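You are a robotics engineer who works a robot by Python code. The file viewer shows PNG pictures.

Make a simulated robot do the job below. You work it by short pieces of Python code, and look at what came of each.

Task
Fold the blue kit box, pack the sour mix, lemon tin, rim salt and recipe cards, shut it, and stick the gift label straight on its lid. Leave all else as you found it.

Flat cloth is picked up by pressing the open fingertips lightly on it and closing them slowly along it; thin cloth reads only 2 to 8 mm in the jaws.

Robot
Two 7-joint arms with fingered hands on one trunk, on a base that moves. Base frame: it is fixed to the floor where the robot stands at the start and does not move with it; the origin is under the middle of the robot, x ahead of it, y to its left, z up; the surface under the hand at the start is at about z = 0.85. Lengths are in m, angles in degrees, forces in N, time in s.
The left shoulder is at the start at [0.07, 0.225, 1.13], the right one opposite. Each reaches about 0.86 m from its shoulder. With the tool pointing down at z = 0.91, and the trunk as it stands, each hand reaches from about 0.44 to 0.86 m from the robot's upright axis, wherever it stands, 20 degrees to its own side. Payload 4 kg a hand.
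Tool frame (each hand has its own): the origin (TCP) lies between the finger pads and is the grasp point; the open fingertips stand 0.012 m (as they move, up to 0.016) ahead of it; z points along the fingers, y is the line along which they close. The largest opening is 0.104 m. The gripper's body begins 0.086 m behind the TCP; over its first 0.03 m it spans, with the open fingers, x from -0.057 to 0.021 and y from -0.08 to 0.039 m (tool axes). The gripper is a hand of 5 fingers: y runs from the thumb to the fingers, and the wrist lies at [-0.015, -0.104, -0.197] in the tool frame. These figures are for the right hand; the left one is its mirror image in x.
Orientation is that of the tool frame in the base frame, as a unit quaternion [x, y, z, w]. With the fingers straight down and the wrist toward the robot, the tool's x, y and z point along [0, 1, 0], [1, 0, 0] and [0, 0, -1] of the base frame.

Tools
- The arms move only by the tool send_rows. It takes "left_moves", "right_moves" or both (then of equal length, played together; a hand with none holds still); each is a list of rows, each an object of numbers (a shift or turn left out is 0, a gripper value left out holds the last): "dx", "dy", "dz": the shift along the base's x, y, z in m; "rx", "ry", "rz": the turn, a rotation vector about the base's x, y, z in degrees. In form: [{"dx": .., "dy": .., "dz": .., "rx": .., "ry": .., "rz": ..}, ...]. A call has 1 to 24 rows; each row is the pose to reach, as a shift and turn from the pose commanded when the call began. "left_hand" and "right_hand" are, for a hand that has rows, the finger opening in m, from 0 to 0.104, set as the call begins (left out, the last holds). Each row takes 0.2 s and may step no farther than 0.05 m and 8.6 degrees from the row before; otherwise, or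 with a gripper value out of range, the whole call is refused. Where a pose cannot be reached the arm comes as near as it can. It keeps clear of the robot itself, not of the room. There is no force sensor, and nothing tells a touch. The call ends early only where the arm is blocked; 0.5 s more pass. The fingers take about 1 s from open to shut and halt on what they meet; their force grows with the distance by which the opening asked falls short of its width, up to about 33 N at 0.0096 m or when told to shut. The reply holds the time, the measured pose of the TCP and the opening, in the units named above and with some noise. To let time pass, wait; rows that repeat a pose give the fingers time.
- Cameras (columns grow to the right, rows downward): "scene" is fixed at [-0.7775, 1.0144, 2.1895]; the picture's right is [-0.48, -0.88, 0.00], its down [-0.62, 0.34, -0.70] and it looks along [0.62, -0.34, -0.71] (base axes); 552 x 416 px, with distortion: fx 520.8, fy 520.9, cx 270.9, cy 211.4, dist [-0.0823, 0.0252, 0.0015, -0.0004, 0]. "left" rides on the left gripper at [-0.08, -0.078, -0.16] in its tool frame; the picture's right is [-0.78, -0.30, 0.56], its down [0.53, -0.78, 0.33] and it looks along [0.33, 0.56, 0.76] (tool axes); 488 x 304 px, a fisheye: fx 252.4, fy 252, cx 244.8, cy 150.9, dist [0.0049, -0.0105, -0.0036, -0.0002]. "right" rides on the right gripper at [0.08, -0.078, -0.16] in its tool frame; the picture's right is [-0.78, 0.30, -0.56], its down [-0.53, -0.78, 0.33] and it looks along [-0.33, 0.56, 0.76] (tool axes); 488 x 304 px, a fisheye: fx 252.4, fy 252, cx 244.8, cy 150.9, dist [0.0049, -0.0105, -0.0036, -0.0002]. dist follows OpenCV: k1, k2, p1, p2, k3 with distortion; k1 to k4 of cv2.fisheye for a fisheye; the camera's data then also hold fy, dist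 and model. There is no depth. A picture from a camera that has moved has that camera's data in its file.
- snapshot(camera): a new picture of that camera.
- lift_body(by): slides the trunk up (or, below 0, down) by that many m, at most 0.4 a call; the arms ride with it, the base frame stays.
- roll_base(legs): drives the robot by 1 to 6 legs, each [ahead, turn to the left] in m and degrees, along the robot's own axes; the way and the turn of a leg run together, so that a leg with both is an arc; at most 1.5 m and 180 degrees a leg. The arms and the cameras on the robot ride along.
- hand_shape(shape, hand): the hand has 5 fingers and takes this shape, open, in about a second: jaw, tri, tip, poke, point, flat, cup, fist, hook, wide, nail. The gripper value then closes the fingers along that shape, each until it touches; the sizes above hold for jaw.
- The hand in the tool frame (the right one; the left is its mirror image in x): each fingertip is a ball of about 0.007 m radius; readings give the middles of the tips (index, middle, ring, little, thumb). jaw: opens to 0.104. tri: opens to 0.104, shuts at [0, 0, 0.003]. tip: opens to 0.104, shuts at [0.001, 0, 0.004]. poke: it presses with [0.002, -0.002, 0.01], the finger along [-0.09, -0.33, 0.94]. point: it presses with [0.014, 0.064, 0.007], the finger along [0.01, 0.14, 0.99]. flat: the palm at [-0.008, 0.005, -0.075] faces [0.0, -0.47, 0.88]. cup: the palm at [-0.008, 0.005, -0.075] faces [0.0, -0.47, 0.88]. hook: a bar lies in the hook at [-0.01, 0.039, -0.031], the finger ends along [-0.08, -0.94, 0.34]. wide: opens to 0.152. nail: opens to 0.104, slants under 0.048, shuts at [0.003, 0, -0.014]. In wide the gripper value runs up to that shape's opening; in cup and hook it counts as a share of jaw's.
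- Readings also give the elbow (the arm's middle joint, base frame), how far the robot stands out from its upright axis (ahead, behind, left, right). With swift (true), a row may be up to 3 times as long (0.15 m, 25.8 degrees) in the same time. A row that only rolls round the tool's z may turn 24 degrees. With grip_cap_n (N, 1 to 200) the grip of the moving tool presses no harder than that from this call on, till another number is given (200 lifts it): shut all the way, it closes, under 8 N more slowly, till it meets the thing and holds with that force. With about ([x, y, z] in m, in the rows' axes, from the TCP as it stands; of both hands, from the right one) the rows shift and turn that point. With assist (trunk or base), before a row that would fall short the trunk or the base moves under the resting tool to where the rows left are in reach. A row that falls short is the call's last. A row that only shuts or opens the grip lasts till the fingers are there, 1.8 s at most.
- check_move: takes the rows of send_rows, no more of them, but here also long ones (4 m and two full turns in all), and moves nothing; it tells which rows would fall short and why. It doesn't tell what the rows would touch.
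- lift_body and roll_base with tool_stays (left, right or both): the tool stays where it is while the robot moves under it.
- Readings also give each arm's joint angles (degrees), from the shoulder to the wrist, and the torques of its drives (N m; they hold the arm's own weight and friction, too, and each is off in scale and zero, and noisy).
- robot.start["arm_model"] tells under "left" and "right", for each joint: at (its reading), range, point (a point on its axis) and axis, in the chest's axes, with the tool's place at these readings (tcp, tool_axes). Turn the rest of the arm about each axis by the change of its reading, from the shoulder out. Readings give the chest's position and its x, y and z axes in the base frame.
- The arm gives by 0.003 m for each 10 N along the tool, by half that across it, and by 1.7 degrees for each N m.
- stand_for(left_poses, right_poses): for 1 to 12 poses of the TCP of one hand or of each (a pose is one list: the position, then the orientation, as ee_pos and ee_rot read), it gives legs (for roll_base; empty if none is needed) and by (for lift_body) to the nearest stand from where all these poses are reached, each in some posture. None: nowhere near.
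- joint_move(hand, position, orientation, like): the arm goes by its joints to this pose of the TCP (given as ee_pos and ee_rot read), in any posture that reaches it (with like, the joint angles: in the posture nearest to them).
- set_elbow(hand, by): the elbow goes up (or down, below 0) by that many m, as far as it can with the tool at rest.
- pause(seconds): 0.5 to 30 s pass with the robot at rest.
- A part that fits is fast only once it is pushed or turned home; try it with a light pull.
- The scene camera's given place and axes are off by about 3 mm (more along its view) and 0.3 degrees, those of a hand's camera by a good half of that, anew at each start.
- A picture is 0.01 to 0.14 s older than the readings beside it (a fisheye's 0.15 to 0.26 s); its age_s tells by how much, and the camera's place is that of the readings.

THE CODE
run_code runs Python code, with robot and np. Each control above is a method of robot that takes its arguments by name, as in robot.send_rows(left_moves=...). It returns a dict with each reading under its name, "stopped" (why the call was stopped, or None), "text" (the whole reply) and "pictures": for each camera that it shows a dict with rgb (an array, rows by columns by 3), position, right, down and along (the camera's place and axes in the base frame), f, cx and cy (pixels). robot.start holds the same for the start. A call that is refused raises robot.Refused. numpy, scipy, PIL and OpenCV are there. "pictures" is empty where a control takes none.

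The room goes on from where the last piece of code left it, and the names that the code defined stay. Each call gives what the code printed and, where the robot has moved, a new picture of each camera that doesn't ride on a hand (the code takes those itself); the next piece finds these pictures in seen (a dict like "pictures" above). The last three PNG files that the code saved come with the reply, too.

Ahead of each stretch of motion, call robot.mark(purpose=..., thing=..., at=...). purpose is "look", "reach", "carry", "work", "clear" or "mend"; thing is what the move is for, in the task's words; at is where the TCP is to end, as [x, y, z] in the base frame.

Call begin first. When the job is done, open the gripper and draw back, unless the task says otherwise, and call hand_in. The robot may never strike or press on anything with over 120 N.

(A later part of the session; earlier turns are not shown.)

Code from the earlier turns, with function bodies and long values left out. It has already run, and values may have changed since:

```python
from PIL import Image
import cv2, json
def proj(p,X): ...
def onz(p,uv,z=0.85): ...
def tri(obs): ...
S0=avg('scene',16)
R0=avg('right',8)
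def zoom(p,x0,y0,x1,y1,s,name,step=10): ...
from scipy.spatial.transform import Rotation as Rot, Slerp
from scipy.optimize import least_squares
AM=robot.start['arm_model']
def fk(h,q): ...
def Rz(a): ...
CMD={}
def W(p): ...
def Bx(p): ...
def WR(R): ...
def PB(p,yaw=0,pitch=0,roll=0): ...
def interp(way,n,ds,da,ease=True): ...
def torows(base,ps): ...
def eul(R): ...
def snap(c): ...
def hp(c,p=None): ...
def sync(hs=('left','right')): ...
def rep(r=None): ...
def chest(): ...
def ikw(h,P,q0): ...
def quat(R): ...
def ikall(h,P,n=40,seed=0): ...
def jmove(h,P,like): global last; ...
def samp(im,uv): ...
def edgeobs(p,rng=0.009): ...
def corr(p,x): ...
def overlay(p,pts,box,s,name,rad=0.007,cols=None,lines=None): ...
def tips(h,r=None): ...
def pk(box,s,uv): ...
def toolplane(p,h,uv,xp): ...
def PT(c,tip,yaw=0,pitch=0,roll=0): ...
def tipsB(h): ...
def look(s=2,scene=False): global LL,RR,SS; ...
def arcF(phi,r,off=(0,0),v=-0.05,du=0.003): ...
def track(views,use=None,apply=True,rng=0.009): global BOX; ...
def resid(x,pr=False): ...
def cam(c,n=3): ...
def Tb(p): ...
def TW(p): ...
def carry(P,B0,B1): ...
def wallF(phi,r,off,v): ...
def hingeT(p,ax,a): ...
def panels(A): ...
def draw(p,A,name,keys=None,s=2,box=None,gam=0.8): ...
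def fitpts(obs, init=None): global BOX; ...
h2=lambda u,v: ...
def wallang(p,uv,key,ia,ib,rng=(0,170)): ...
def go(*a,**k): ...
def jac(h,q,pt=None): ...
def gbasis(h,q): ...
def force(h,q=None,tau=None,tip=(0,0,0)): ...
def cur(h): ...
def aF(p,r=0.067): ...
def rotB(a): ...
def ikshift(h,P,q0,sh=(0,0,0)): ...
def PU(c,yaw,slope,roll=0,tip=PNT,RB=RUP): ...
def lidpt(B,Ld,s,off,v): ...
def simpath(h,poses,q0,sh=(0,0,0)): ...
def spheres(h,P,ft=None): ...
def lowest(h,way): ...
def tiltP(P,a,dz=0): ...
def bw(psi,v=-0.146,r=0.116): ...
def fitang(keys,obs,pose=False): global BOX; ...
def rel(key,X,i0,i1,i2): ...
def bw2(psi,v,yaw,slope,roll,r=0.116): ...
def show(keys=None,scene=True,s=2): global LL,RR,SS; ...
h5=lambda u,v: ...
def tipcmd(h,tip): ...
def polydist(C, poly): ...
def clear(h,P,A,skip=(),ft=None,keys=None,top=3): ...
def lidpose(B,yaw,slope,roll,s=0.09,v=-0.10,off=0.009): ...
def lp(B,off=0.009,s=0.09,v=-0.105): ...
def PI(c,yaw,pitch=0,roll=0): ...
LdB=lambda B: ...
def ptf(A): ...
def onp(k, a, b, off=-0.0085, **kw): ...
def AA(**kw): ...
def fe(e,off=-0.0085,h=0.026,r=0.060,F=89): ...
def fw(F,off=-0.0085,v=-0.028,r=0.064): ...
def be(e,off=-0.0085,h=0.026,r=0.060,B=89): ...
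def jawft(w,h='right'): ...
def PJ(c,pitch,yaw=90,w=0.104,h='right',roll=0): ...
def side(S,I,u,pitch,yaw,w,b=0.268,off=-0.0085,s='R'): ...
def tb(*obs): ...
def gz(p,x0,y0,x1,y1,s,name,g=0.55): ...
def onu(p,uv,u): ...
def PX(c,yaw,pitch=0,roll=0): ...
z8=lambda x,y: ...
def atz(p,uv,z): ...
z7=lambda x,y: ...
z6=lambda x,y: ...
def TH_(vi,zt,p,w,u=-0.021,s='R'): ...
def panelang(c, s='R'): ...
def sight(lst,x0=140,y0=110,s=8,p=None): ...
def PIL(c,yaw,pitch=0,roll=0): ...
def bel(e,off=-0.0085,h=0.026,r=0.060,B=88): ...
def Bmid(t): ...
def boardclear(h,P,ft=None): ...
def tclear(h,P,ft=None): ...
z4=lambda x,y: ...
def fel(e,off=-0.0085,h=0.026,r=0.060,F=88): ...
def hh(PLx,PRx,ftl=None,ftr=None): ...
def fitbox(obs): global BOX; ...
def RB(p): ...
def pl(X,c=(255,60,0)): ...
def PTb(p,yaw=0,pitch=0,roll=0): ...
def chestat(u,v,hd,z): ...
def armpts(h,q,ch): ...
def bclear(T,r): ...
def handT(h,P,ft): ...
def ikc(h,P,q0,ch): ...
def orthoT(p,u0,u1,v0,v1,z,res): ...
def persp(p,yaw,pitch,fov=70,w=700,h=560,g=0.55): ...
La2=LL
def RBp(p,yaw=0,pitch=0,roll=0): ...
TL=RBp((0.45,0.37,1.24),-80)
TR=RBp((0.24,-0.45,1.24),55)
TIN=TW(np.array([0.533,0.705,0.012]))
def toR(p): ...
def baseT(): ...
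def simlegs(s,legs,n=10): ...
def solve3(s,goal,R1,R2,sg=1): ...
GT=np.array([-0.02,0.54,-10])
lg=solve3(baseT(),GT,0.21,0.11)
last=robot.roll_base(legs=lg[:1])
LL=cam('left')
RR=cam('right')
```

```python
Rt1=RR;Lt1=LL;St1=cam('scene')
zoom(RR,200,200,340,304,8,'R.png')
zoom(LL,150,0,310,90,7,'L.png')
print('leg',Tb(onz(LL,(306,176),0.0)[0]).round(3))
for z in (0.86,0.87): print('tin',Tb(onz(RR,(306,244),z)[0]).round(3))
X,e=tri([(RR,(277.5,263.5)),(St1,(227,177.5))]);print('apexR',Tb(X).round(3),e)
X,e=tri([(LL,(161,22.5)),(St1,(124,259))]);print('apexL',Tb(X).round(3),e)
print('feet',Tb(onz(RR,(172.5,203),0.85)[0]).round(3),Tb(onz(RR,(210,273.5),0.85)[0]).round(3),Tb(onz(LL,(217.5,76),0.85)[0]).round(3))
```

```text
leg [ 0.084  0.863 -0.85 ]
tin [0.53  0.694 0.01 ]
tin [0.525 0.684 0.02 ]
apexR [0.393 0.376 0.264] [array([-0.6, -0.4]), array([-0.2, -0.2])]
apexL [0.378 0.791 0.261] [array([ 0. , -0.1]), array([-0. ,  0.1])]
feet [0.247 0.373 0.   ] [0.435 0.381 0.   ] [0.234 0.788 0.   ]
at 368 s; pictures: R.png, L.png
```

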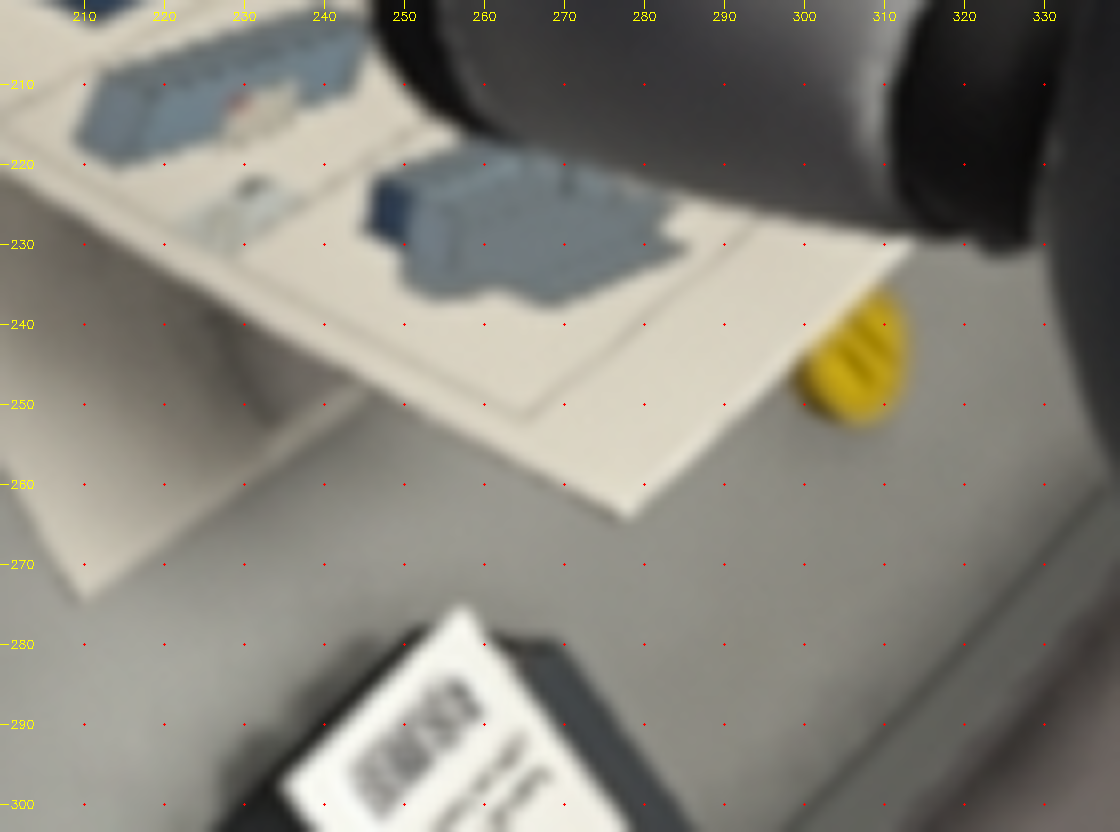

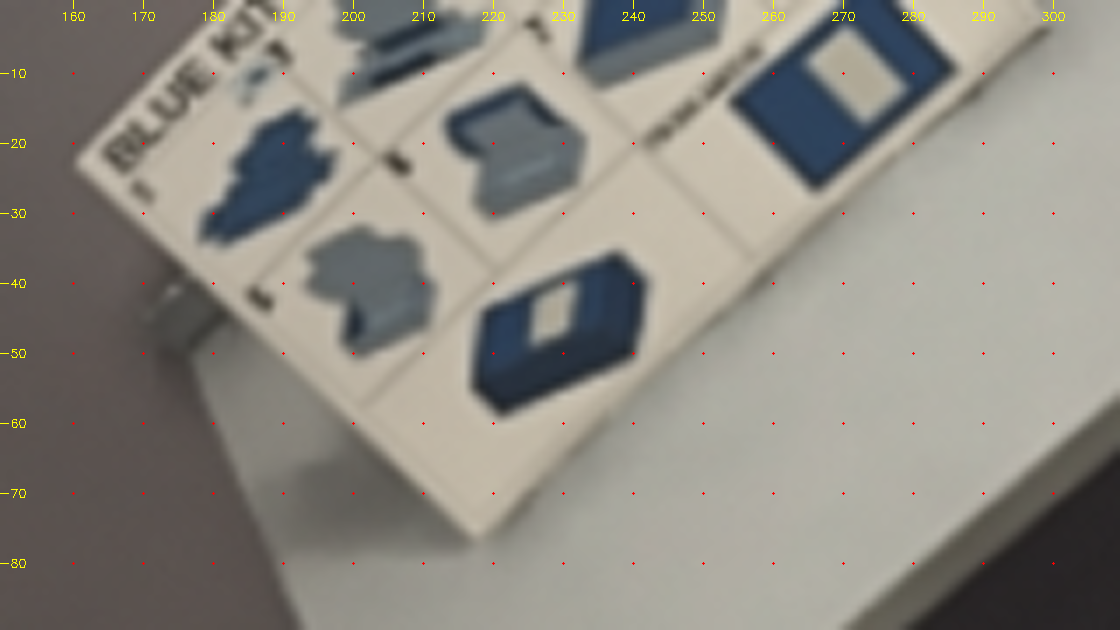

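```python
BF=np.array([[0.247,0.370,0],[0.231,0.790,0],[0.378,0.793,0.263],[0.393,0.373,0.263]]);BB=np.array([[0.435,0.378,0],[0.42,0.795,0],[0.35,0.793,0.21],[0.365,0.373,0.21]])
def swiv(h,q,ch):
    p,R,pts=fk(h,q);s,e,w=pts[1],pts[3],pts[5];d=(w-s)/np.linalg.norm(w-s);o=(e-s)-((e-s)@d)*d
    up=np.array([0,0,1.])-d[2]*d;up/=np.linalg.norm(up);return np.degrees(np.arcsin(o@up/np.linalg.norm(o)))
def iksw(h,P,sw,ch,q0):
    c,Rc=ch;pos=(P[0]-c)@Rc;R=Rc.T@P[1];rg=np.array(AM[h]['range'])
    def res(q):
        p,Rq,_=fk(h,q);return np.r_[(p-pos)*10,Rot.from_matrix(Rq@R.T).as_rotvec()*2,0.3*np.radians(swiv(h,q,ch)-sw)]
    s=least_squares(res,np.clip(q0,rg[:,0]+3.1,rg[:,1]-3.1),bounds=(rg[:,0]+3,rg[:,1]-3),x_scale=50,max_nfev=80);return s.x,np.linalg.norm(res(s.x)[:3])/10
print(swiv('left',last['left_joint angles'],None),swiv('left',[50,23,-52,67,82,-73,-65],None),swiv('left',[34,38,-52,105,68,-64,-33],None))
for st in [(-0.02,0.54,-10,1.33),(-0.02,0.54,-10,1.27),(-0.02,0.54,-10,1.2),(0.0,0.54,-15,1.25),(-0.02,0.55,-20,1.25)]:
    ch=chestat(*st)
    for yaw in (-90,-75):
        P=PTb((0.528,0.695,0.012),yaw);o=[]
        for sw in (-40,-20,0,20):
            q,e=iksw('left',P,sw,ch,[45,40,-50,75,90,-70,-70]);T,r,el=armpts('left',q,ch);o.append((sw,bclear(T,r),round(e,3)))
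        print(st,yaw,'hand',bclear(*handT('left',P,jawft(0.075,'left'))),o)
```

```text
-17.90177969223541 -35.816125964380994 -31.65903486009359
(-0.02, 0.54, -10, 1.33) -90 hand 51 [(-40, 20, np.float64(0.0)), (-20, 34, np.float64(0.0)), (0, 46, np.float64(0.0)), (20, 58, np.float64(0.0))]
(-0.02, 0.54, -10, 1.33) -75 hand 32 [(-40, 18, np.float64(0.0)), (-20, 31, np.float64(0.0)), (0, 39, np.float64(0.0)), (20, 46, np.float64(0.0))]
(-0.02, 0.54, -10, 1.27) -90 hand 51 [(-40, 32, np.float64(0.0)), (-20, 47, np.float64(0.0)), (0, 54, np.float64(0.0)), (20, 61, np.float64(0.0))]
(-0.02, 0.54, -10, 1.27) -75 hand 32 [(-40, 26, np.float64(0.0)), (-20, 41, np.float64(0.0)), (0, 45, np.float64(0.0)), (20, 49, np.float64(0.0))]
(-0.02, 0.54, -10, 1.2) -90 hand 51 [(-40, 36, np.float64(0.0)), (-20, 60, np.float64(0.0)), (0, 62, np.float64(0.0)), (20, 62, np.float64(0.0))]
(-0.02, 0.54, -10, 1.2) -75 hand 32 [(-40, 32, np.float64(0.0)), (-20, 52, np.float64(0.0)), (0, 53, np.float64(0.0)), (20, 50, np.float64(0.0))]
(0.0, 0.54, -15, 1.25) -90 hand 51 [(-40, 36, np.float64(0.0)), (-20, 58, np.float64(0.0)), (0, 64, np.float64(0.0)), (20, 69, np.float64(0.0))]
(0.0, 0.54, -15, 1.25) -75 hand 32 [(-40, 30, np.float64(0.0)), (-20, 49, np.float64(0.0)), (0, 53, np.float64(0.0)), (20, 57, np.float64(0.0))]
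(-0.02, 0.55, -20, 1.25) -90 hand 51 [(-40, 35, np.float64(0.0)), (-20, 57, np.float64(0.0)), (0, 63, np.float64(0.0)), (20, 68, np.float64(0.0))]
(-0.02, 0.55, -20, 1.25) -75 hand 32 [(-40, 29, np.float64(0.0)), (-20, 48, np.float64(0.0)), (0, 52, np.float64(0.0)), (20, 56, np.float64(0.0))]
at 368 s; pictures: none, as the robot has not moved
```

```python
s=baseT();GT=np.array([-0.015,0.54,-12])
f=lambda x:[[x[0],0],[x[1]*np.radians(s[2]-GT[2]),GT[2]-s[2]]]
r=least_squares(lambda x:(simlegs(s,f(x),40)[-1]-GT)[:2],[0.3,0.1]);lg=[[round(float(a),3),round(float(b),1)] for a,b in f(r.x)];print(lg)
tr=simlegs(s,lg);print(np.hypot(tr[:,0]-0.085,tr[:,1]-0.85).min())
last=robot.roll_base(legs=lg);print(last['stopped'],baseT(),last['time_s']);sync()
LL=cam('left');RR=cam('right')
gz(LL,0,0,488,304,2,'L.png',0.6);gz(RR,0,0,488,304,2,'R.png',0.6)
for h in ('left','right'): print(Tb(CMD[h][0]).round(3),Tb(np.array(last[h+'_elbow'])).round(3))
```

```text
[[0.302, 0.0], [0.169, -86.0]]
0.32588087748482397
None [ -0.0087   0.5389 -12.5   ] 373.8
[0.511 0.803 0.39 ] [0.253 1.033 0.519]
[0.127 0.05  0.392] [-0.222  0.079  0.664]
at 374 s; pictures: scene, L.png, R.png
```

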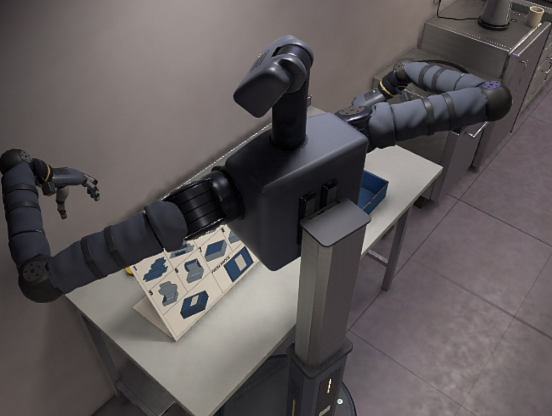

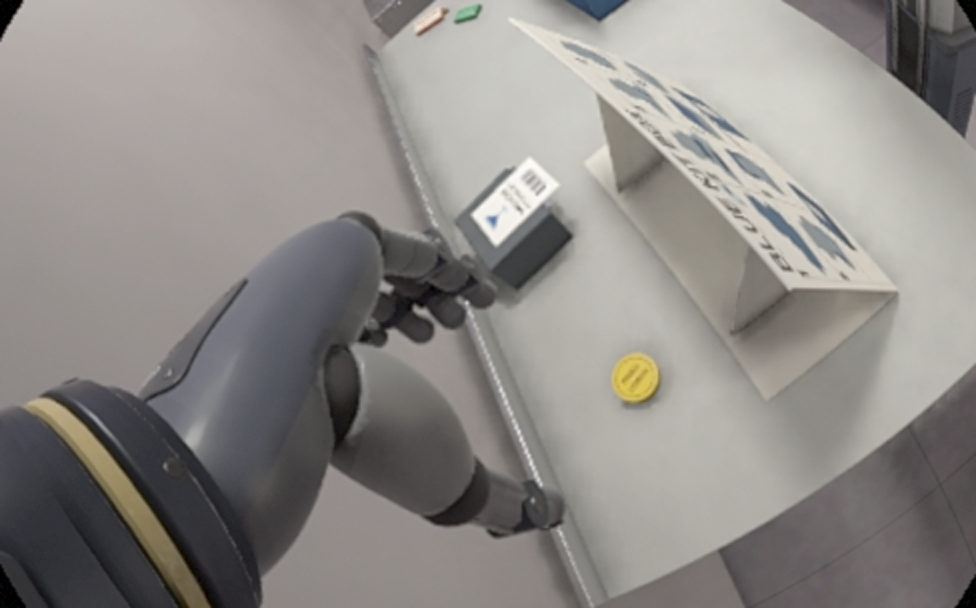

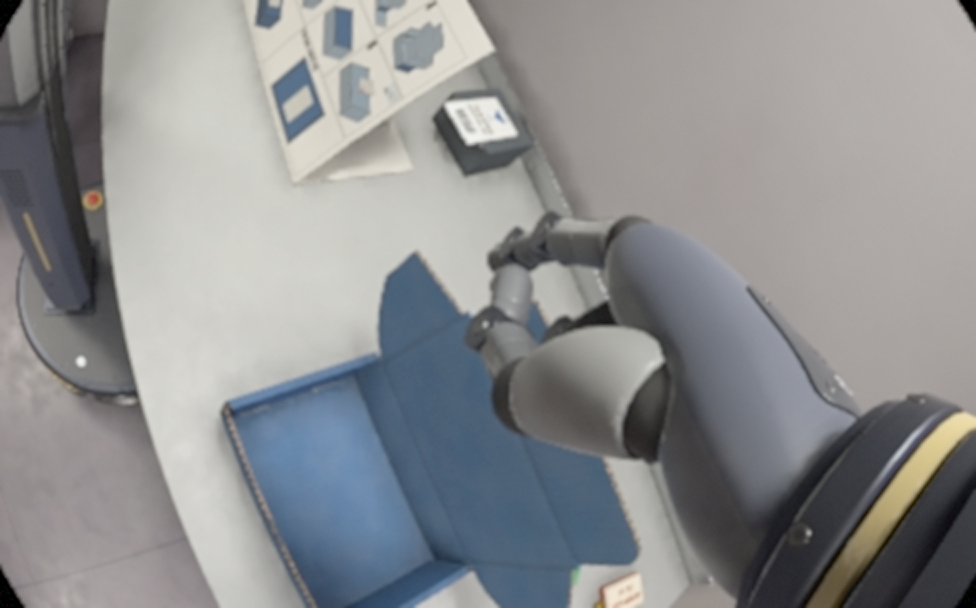

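```python
Lt2=LL;Rt2=RR
last=robot.lift_body(by=-0.185);print(last['stopped'],last['chest position']);sync()
LL=cam('left');RR=cam('right');Lt3=LL;Rt3=RR
for h in ('left','right'): print(Tb(CMD[h][0]).round(3),Tb(np.array(last[h+'_elbow'])).round(3))
uv=proj(LL,TW(np.array([0.528,0.695,0.01])))[0].astype(int);print(uv)
zoom(LL,uv[0]-35,uv[1]-35,uv[0]+35,uv[1]+35,12,'L.png',5)
zoom(Lt2,297,168,339,210,20,'L2.png',5)
gz(LL,0,0,488,304,2,'L3.png',0.7)
```

```text
None [-0.0831, 0.5548, 1.2562]
[0.511 0.804 0.206] [0.253 1.031 0.335]
[0.127 0.049 0.207] [-0.22   0.076  0.481]
[283 166]
at 377 s; pictures: scene, L.png, L2.png, L3.png
```

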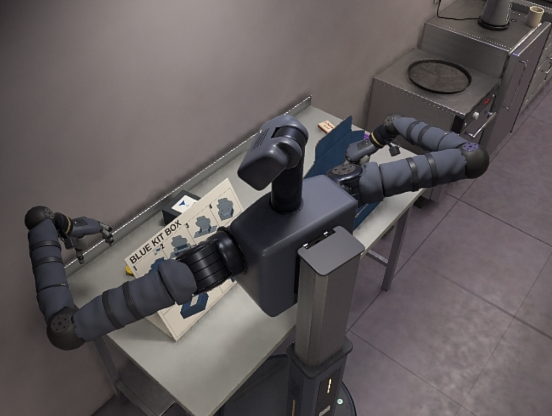

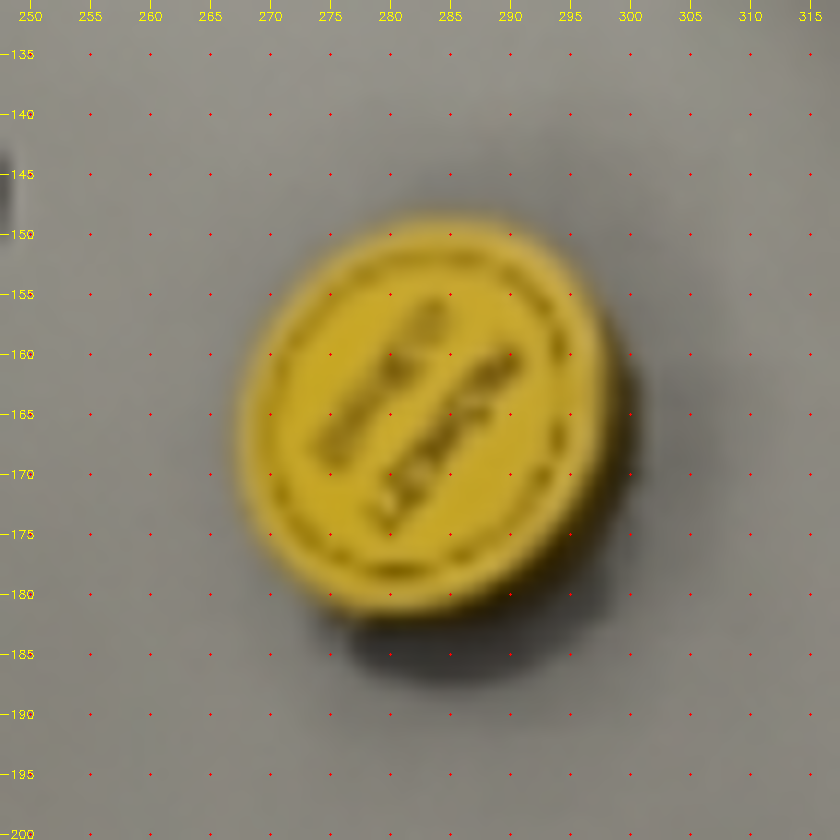

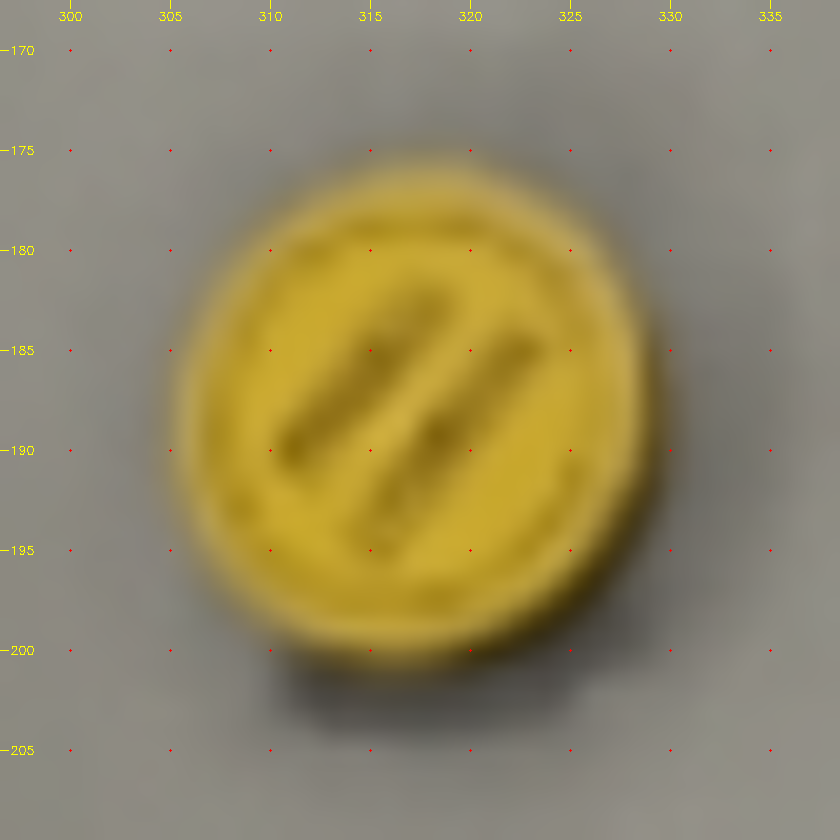

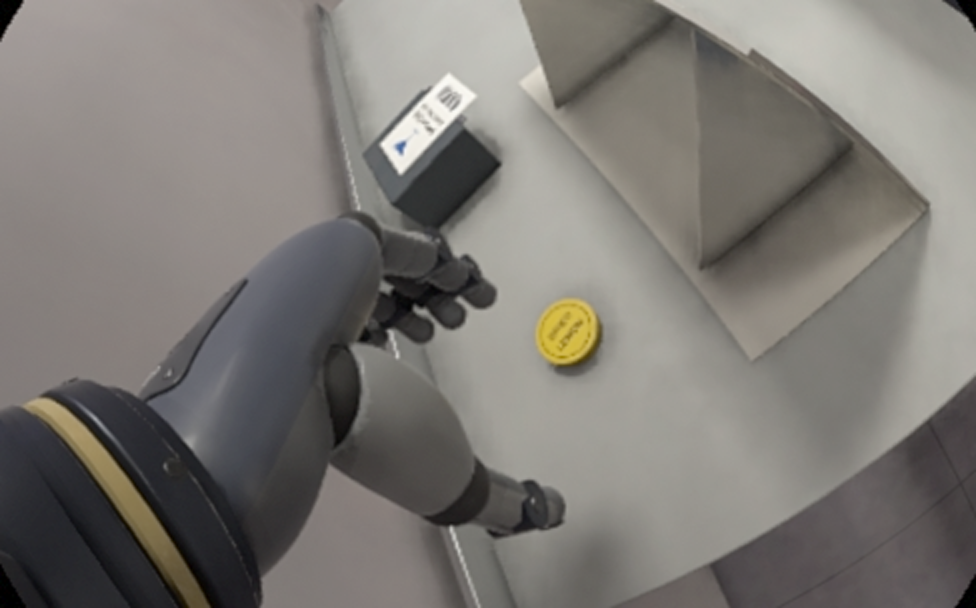

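```python
for ob in ([(LL,(282.3,165)),(Lt2,(317,188))],[(LL,(282.3,165)),(Lt2,(317,188)),(Rt1,(306.5,243))]):
    X,e=tri(ob);print(Tb(X).round(4),e)
for z in (0.862,0.866,0.87):
    pts=np.array([Tb(onz(LL,uv,z)[0]) for uv in [(267,167),(298,162.5),(284.5,148.5),(280,181.5),(272,154),(293,175),(294,153),(271,177.5)]])
    s=least_squares(lambda x:np.hypot(pts[:,0]-x[0],pts[:,1]-x[1])-x[2],[0.53,0.7,0.025]);
    b=np.array([Tb(onz(LL,uv,0.85)[0]) for uv in [(301,165),(296,177.5),(288,181.5)]])
    print(z,s.x.round(4),np.abs(s.fun).max().round(4),np.hypot(b[:,0]-s.x[0],b[:,1]-s.x[1]).round(4))
print(last['left_fingertips'],last['left_width'])
print('base plate corner',Tb(onz(LL,(377,179.5),0.852)[0]).round(3),Tb(onz(LL,(260,42),0.852)[0]).round(3))
```

```text
[0.5285 0.6895 0.0068] [array([ 0.1, -0.1]), array([-0. ,  0.1])]
[0.5268 0.6931 0.0145] [array([-0.2, -0.3]), array([0.3, 0.2]), array([-0. ,  0.1])]
0.862 [0.5277 0.6914 0.0283] 0.0006 [0.0291 0.0292 0.027 ]
0.866 [0.5266 0.6936 0.028 ] 0.0006 [0.0271 0.0268 0.0252]
0.87 [0.5255 0.6958 0.0276] 0.0006 [0.0252 0.0243 0.0235]
[[-0.0056, 0.0469, 0.0036], [0.0105, 0.0473, 0.0043], [0.0265, 0.0475, -0.0003], [0.0428, 0.0484, -0.0146], [-0.0002, -0.0477, 0.003]] 0.0827
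base plate corner [0.414 0.797 0.002] [0.433 0.383 0.002]
at 377 s; pictures: none, as the robot has not moved
```

```python
G=PTb((0.525,0.693,0.0135),-92);G1=PTb((0.525,0.695,0.045),-92);G0=PTb((0.522,0.73,0.10),-92)
ch=chest()
for P in interp([CMD['left'],G0,G1,G],6,0.045,8):
    q,e=iksw('left',P,-30,ch,last['left_joint angles']);print(Tb(P[0]).round(3),bclear(*handT('left',P,None)),bclear(*armpts('left',q,ch)[:2]))
robot.mark(purpose='reach',thing='lemon tin',at=list(G[0]))
go(left=[G0,G1],ds=0.03,quiet=True)
print(Tb(hp('left')[0]).round(4),bclear(*armpts('left',last['left_joint angles'],chest())[:2]),swiv('left',last['left_joint angles'],None),last['chest position'])
LL=cam('left');Lt4=LL
im=np.ascontiguousarray(cv2.resize(LL['rgb'],None,fx=2,fy=2,interpolation=cv2.INTER_CUBIC))
X=np.array([TW(np.array([0.527+0.028*np.cos(a),0.693+0.028*np.sin(a),0.0145])) for a in np.linspace(0,6.3,40)])
cv2.polylines(im,[np.round((proj(LL,X)+.5)*2).astype(np.int32)],False,(255,0,0),1);Image.fromarray(im).save('L.png')
```

```text
[0.513 0.786 0.18 ] 102 120
[0.517 0.764 0.149] 72 96
[0.521 0.739 0.113] 45 73
[0.523 0.715 0.077] 38 55
[0.525 0.695 0.045] 52 47
[0.525 0.693 0.013] 51 47
[0.5251 0.6946 0.0444] 52 -21.46827626230517 [-0.0828, 0.5547, 1.2562]
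at 379 s; pictures: scene, L.png
```

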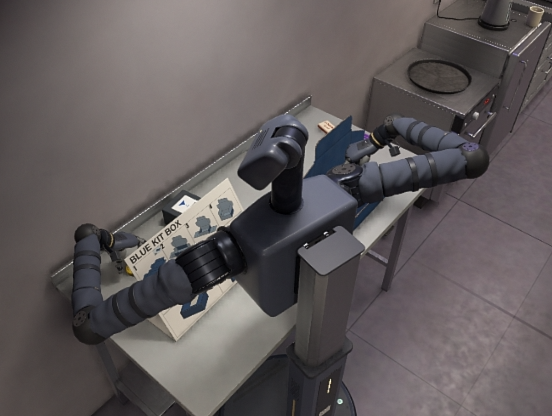

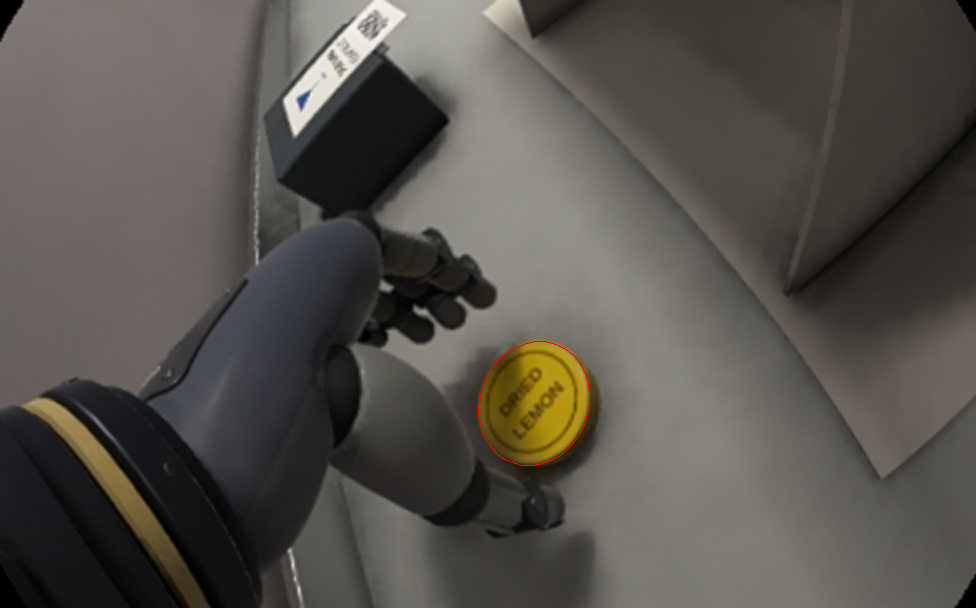

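```python
go(left=G,ds=0.016,quiet=True)
go(left=G,lw=0.0,grip_cap_n=15,quiet=True)
def tipsT(h): return (np.array([Tb(t) for t in tips(h)])*1000).round(1)
print(last['left_width'],tipsT('left'),force('left'))
LL=cam('left');gz(LL,170,80,340,290,4,'L.png',0.7)
```

```text
0.05 [[518.3 664.4   8.4]
 [535.  663.4   9.2]
 [551.  668.9  13.4]
 [566.4 648.1  25. ]
 [527.  731.2   9.9]] [-0.7 -1.1 -1.9]
at 382 s; pictures: scene, L.png
```

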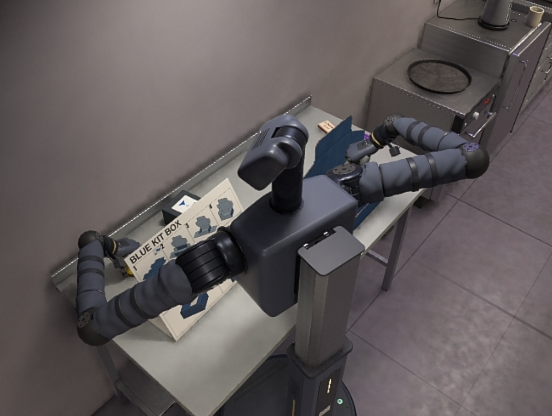

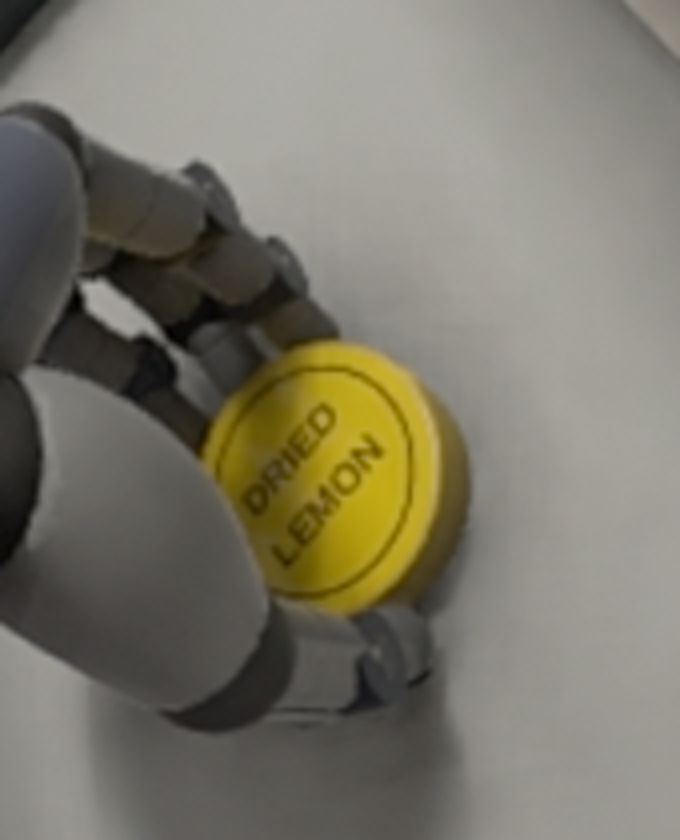

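```python
robot.mark(purpose='carry',thing='lemon tin',at=list(W((0,0.07,0.017))))
go(left=[PTb((0.525,0.696,0.05),-92),G0,PTb((0.515,0.79,0.205),-92)],ds=0.035,quiet=True)
print(last['left_width'],tipsT('left'))
LL=cam('left');gz(LL,170,80,340,290,4,'L.png',0.7)
RR=cam('right');gz(RR,0,0,488,304,2,'R.png',0.7)
```

```text
0.0468 [[508.5 761.6 198.8]
 [527.3 761.6 199.8]
 [542.  766.4 203.1]
 [556.9 745.2 215.6]
 [517.7 825.  200.5]]
at 384 s; pictures: scene, L.png, R.png
```

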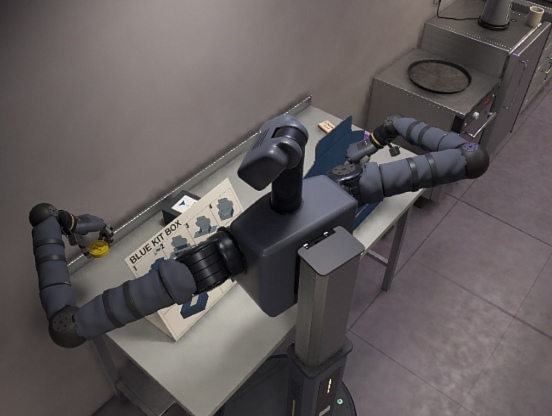

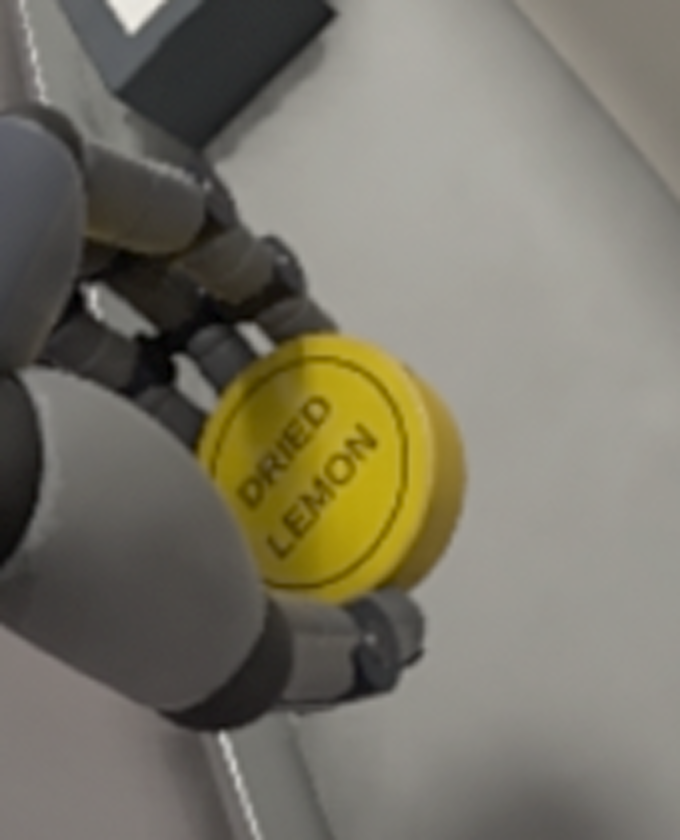

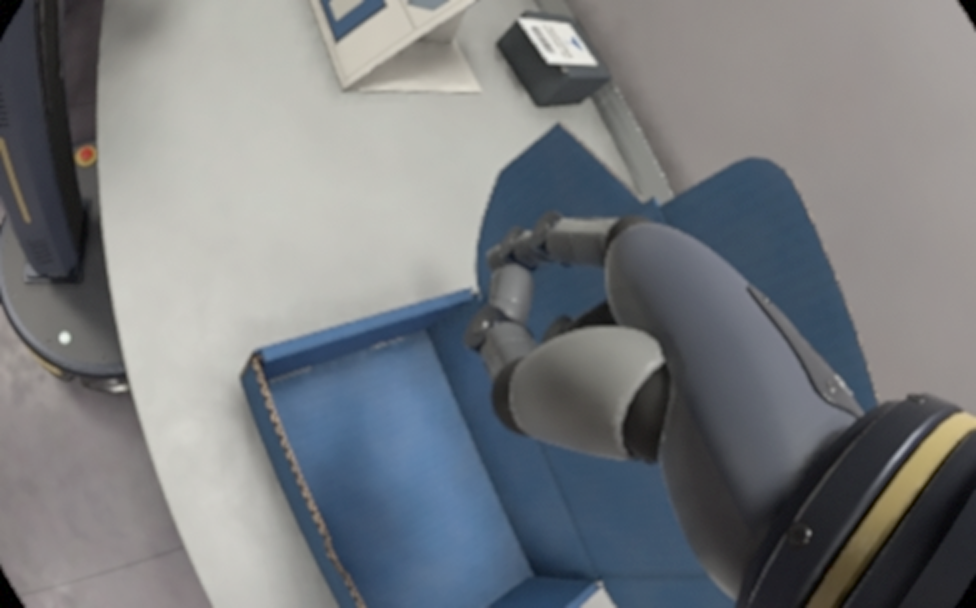

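```python
last=robot.lift_body(by=0.18);print(last['stopped'],last['chest position']);sync()
s=baseT();GP=np.array([-0.16,-0.145,10])
f=lambda x:[[-x[0]*np.radians(90-s[2]),90-s[2]],[-x[1],0],[-0.045*np.radians(80),-80]]
r=least_squares(lambda x:(simlegs(s,f(x),40)[-1]-GP)[:2],[0.09,0.5]);lg=[[round(float(a),3),round(float(b),1)] for a,b in f(r.x)];print(lg)
tr=simlegs(s,lg);print(np.hypot(tr[:,0]-0.085,tr[:,1]-0.85).min(),np.hypot(tr[:,0]-0.09,tr[:,1]+0.40).min(),tr[10],tr[20])
print(toR(last['left_elbow']),last['stands out'],[Tb(CMD[h][0]).round(3) for h in CMD])
last=robot.roll_base(legs=lg);print(last['stopped'],baseT(),last['time_s']);sync()
LL=cam('left');RR=cam('right');Lp1=LL;Rp1=RR
gz(LL,0,0,488,304,2,'L.png',0.7);gz(RR,0,0,488,304,2,'R.png',0.7)
for h in ('left','right'): print(Tb(CMD[h][0]).round(3),Tb(np.array(last[h+'_elbow'])).round(3))
```

```text
None [-0.0829, 0.5554, 1.4333]
[[-0.168, 102.5], [-0.548, 0.0], [-0.063, -80.0]]
0.3249390959467918 0.34994287832870236 [-0.123  0.447 90.   ] [-0.123 -0.101 90.   ]
[0.16  0.533 1.355] [0.527, 0.27, 0.603, 0.605] [array([0.515, 0.788, 0.384]), array([0.128, 0.05 , 0.387])]
None [-0.1749 -0.1495  8.9   ] 397.9
[0.228 0.276 0.384] [-0.094  0.404  0.508]
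[ 0.135 -0.555  0.388] [-0.2   -0.652  0.656]
at 398 s; pictures: scene, L.png, R.png
```

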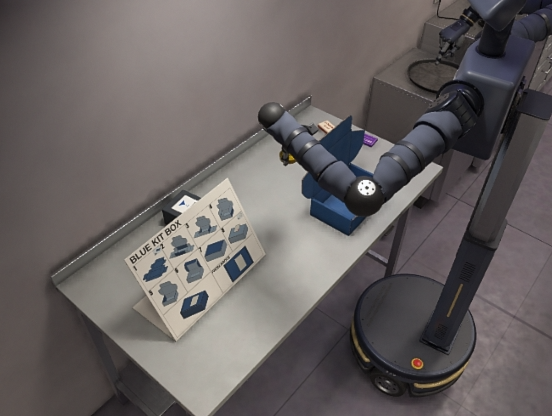

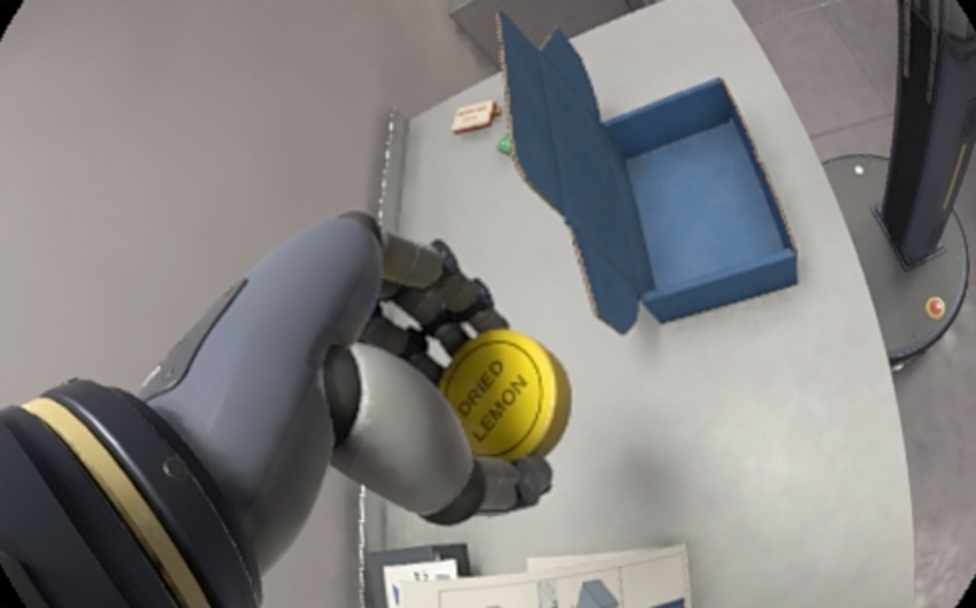

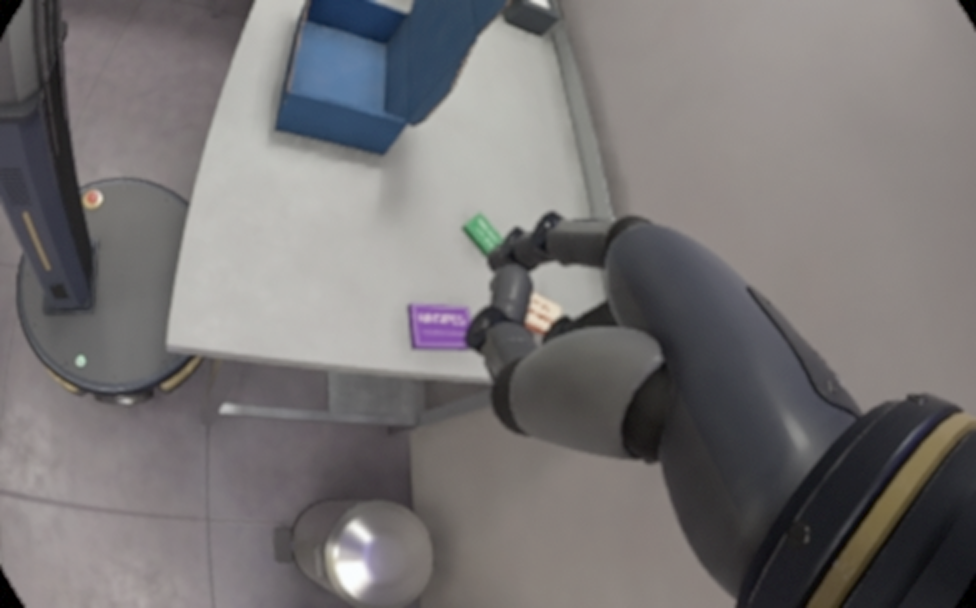

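```python
robot.mark(purpose='reach',thing='sour mix',at=list(TW(np.array([0.495,-0.341,0.014]))))
last=robot.lift_body(by=-0.145);print(last['stopped'],last['chest position'])
last=robot.hand_shape(shape='jaw',hand='right');sync()
LL=cam('left');RR=cam('right');SS=cam('scene');Lp2=LL;Rp2=RR
gz(LL,0,0,488,304,2,'L.png',0.7);gz(RR,0,0,488,304,2,'R.png',0.7)
zoom(S0,305,105,395,165,12,'S.png',5)
print(last['left_width'],tipsT('left'))
```

```text
None [0.0112, -0.1449, 1.2881]
0.0461 [[231.6 246.5 234.9]
 [248.  252.3 234.7]
 [261.2 262.5 238.3]
 [282.8 248.3 250.8]
 [216.  307.9 234.7]]
at 406 s; pictures: scene, L.png, R.png, S.png
```

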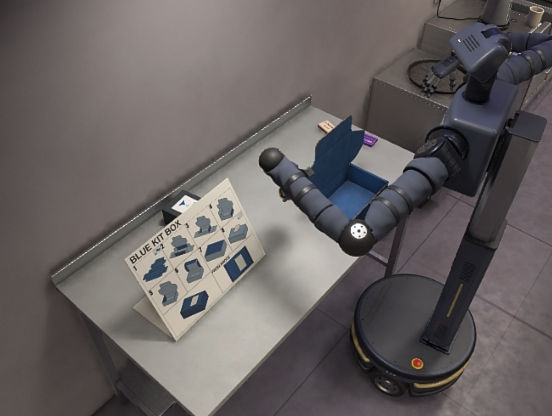

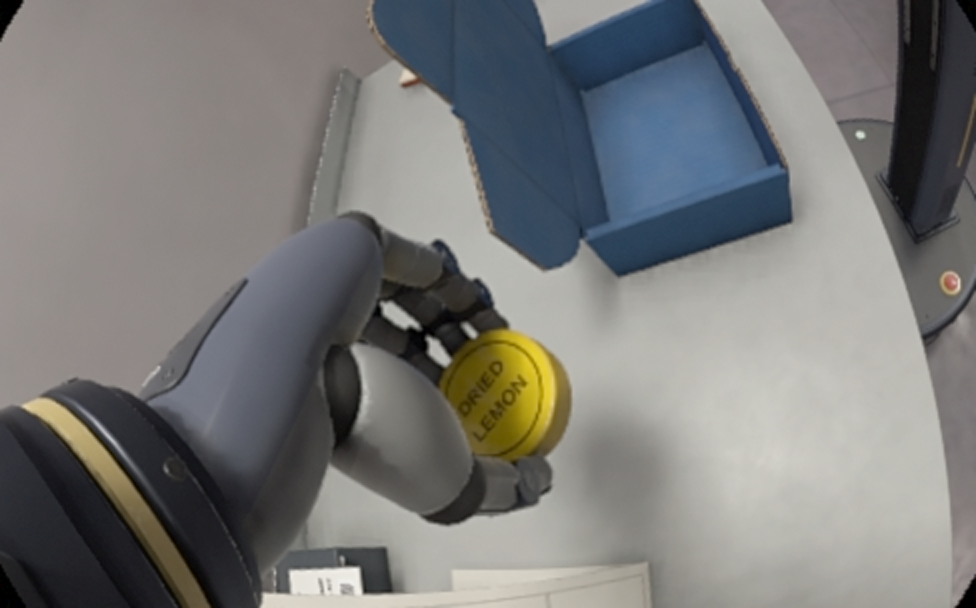

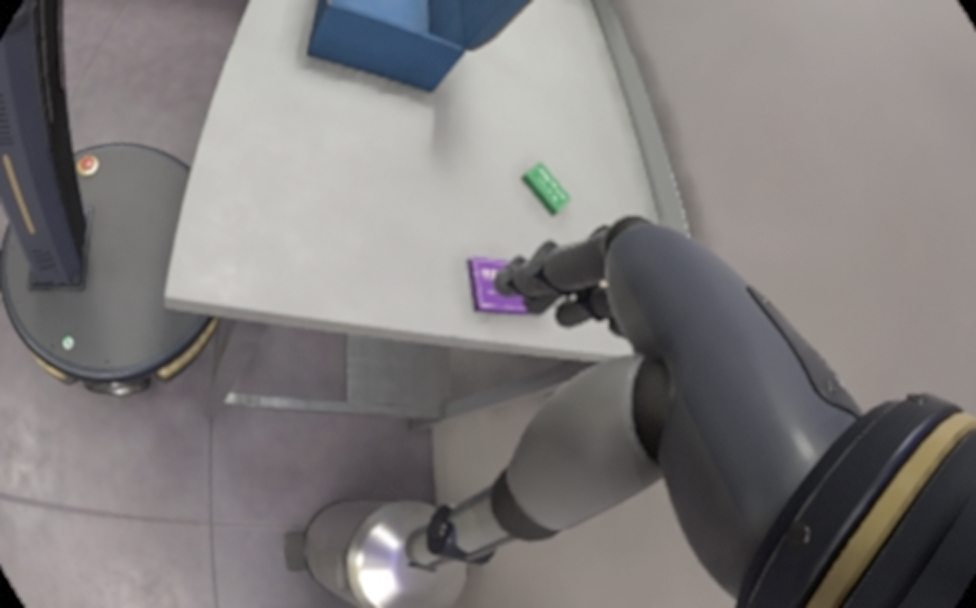

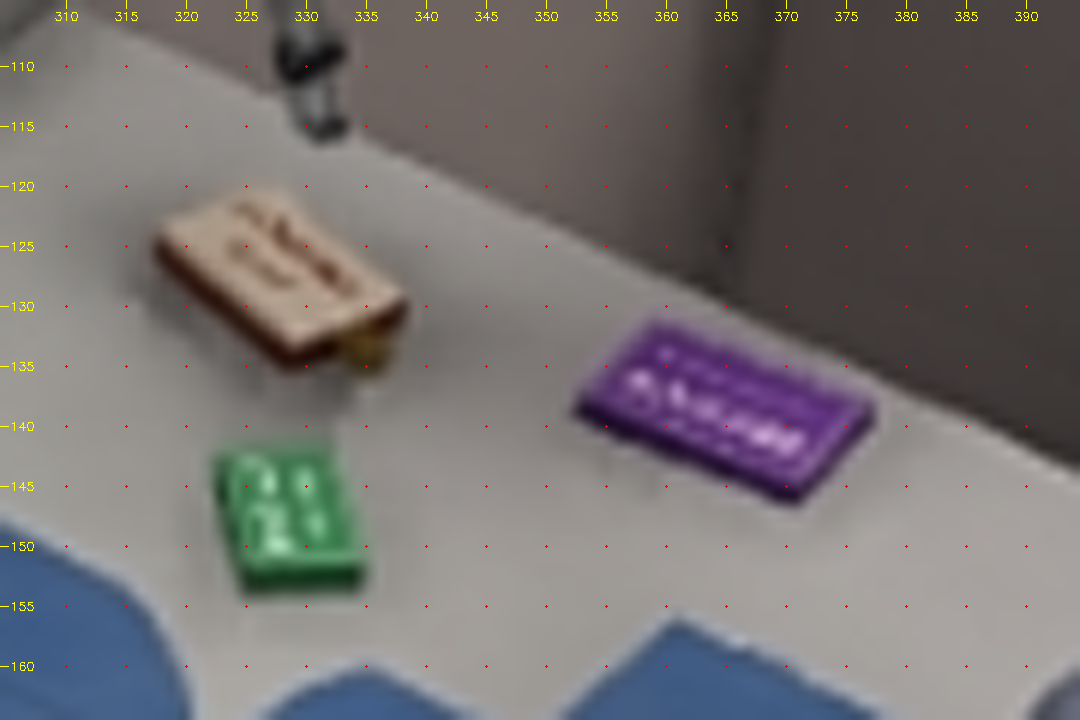

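```python
zoom(R0,140,165,290,304,7,'R.png',10)
zoom(Rp2,225,70,295,165,10,'R2.png',10)
```

```text
at 406 s; pictures: R.png, R2.png
```

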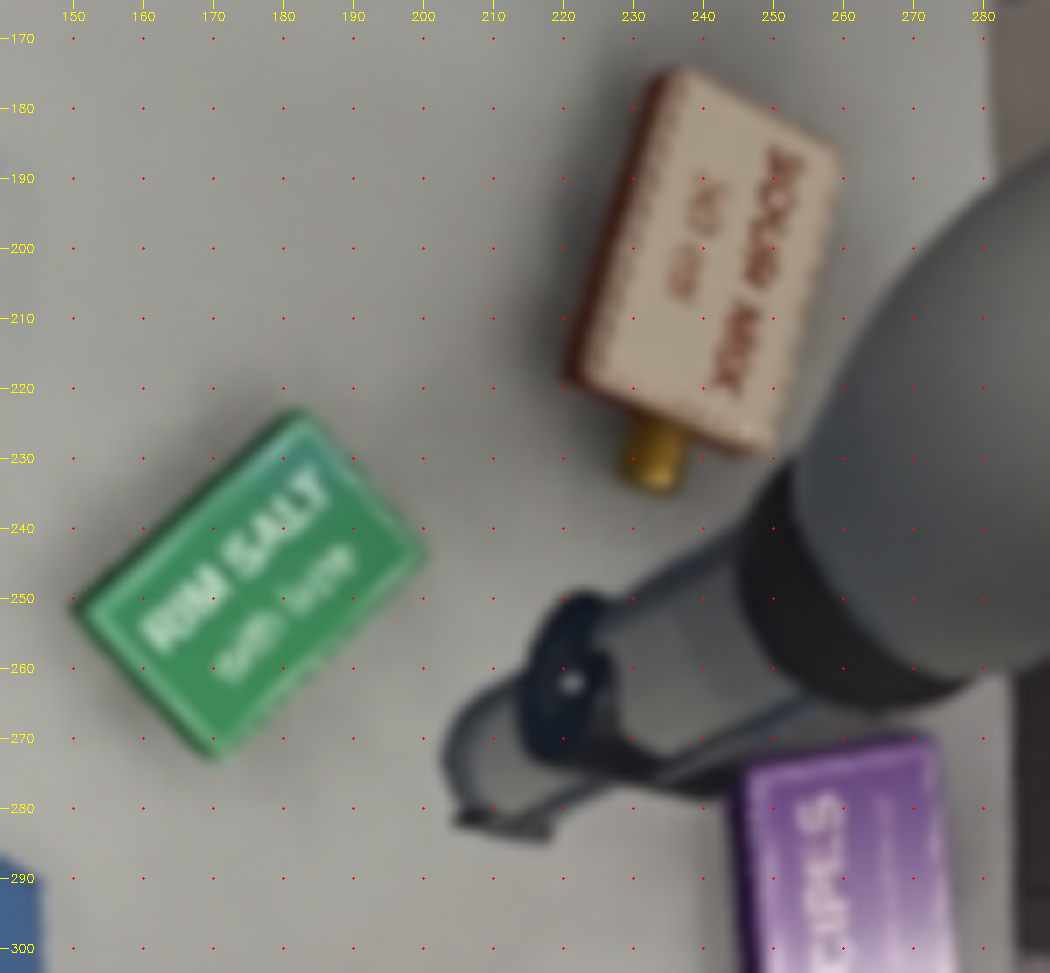

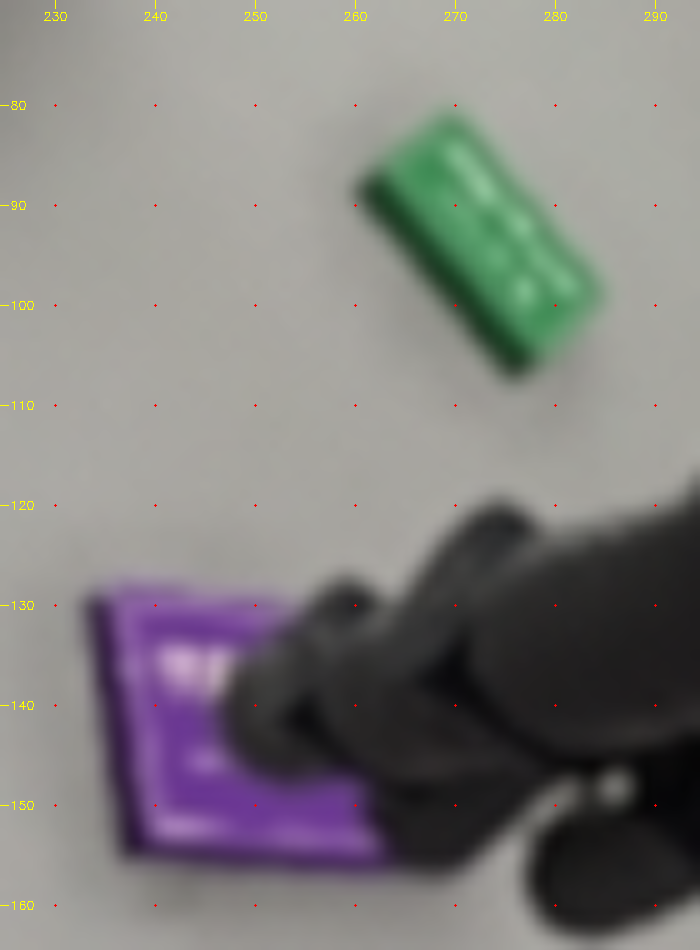

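```python
def corners(x):
    u,v,a,l,w,h=x;return np.array([np.array([u,v,h])+Rz(a)@[sx*l/2,sy*w/2,0] for sx,sy in ((1,1),(1,-1),(-1,-1),(-1,1))])
def fititem(x0,obs):
    def rs(x):
        C=corners(x);out=[]
        for p,i,uv in obs:
            X=TW(C[i]);out.append((proj(p,X)[0]-uv)*(0.6 if p['f']>400 else 1))
        return np.concatenate(out)
    s=least_squares(rs,x0,x_scale=[.01,.01,10,.01,.01,.01]);print(s.x.round(4),'res',np.abs(s.fun).max().round(1));return s.x
SOUR=fititem([0.5,-0.34,-15,0.085,0.055,0.02],[(R0,0,(237,173)),(R0,1,(261,186)),(R0,2,(250,230)),(R0,3,(222.5,219.5)),(S0,0,(317,124)),(S0,1,(326.5,119)),(S0,2,(339,129)),(S0,3,(329,133.3))])
SALT=fititem([0.414,-0.233,-45,0.062,0.04,0.017],[(R0,0,(183,222.5)),(R0,1,(201,244)),(R0,2,(170,273.5)),(R0,3,(151,252)),(S0,0,(322,141.7)),(S0,1,(332,141)),(S0,2,(335.3,151.3)),(S0,3,(324.3,151.5)),(Rp2,0,(285.3,99)),(Rp2,1,(278.5,105.5)),(Rp2,2,(262.5,85.7)),(Rp2,3,(269.7,80.3))])
CARD=fititem([0.341,-0.381,0,0.09,0.06,0.012],[(R0,0,(246,273)),(R0,1,(273.5,269)),(S0,0,(352.5,137.3)),(S0,1,(359,130.7)),(S0,2,(377.7,137.7)),(S0,3,(371,145)),(Rp2,3,(235,128)),(Rp2,2,(239,153.5))])
print('box corner check',atz(Lp2,(310,137.5),0),atz(Lp2,(395.5,110),0),atz(Rp2,(154,27),0),atz(Rp2,(216,46),0))
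```

```text
[  0.4929  -0.3336 -16.6455   0.0829   0.0521   0.0248] res 1.3
[  0.4128  -0.2292 -44.6344   0.0648   0.0411   0.0138] res 1.6
[ 0.3348 -0.3813  4.4848  0.0855  0.0574  0.0103] res 1.2
box corner check [ 79.3 124.9   0. ] [-83.5 125.    0. ] [ -80.  -123.9    0. ] [  82.6 -124.2    0. ]
at 406 s; pictures: none, as the robot has not moved
```

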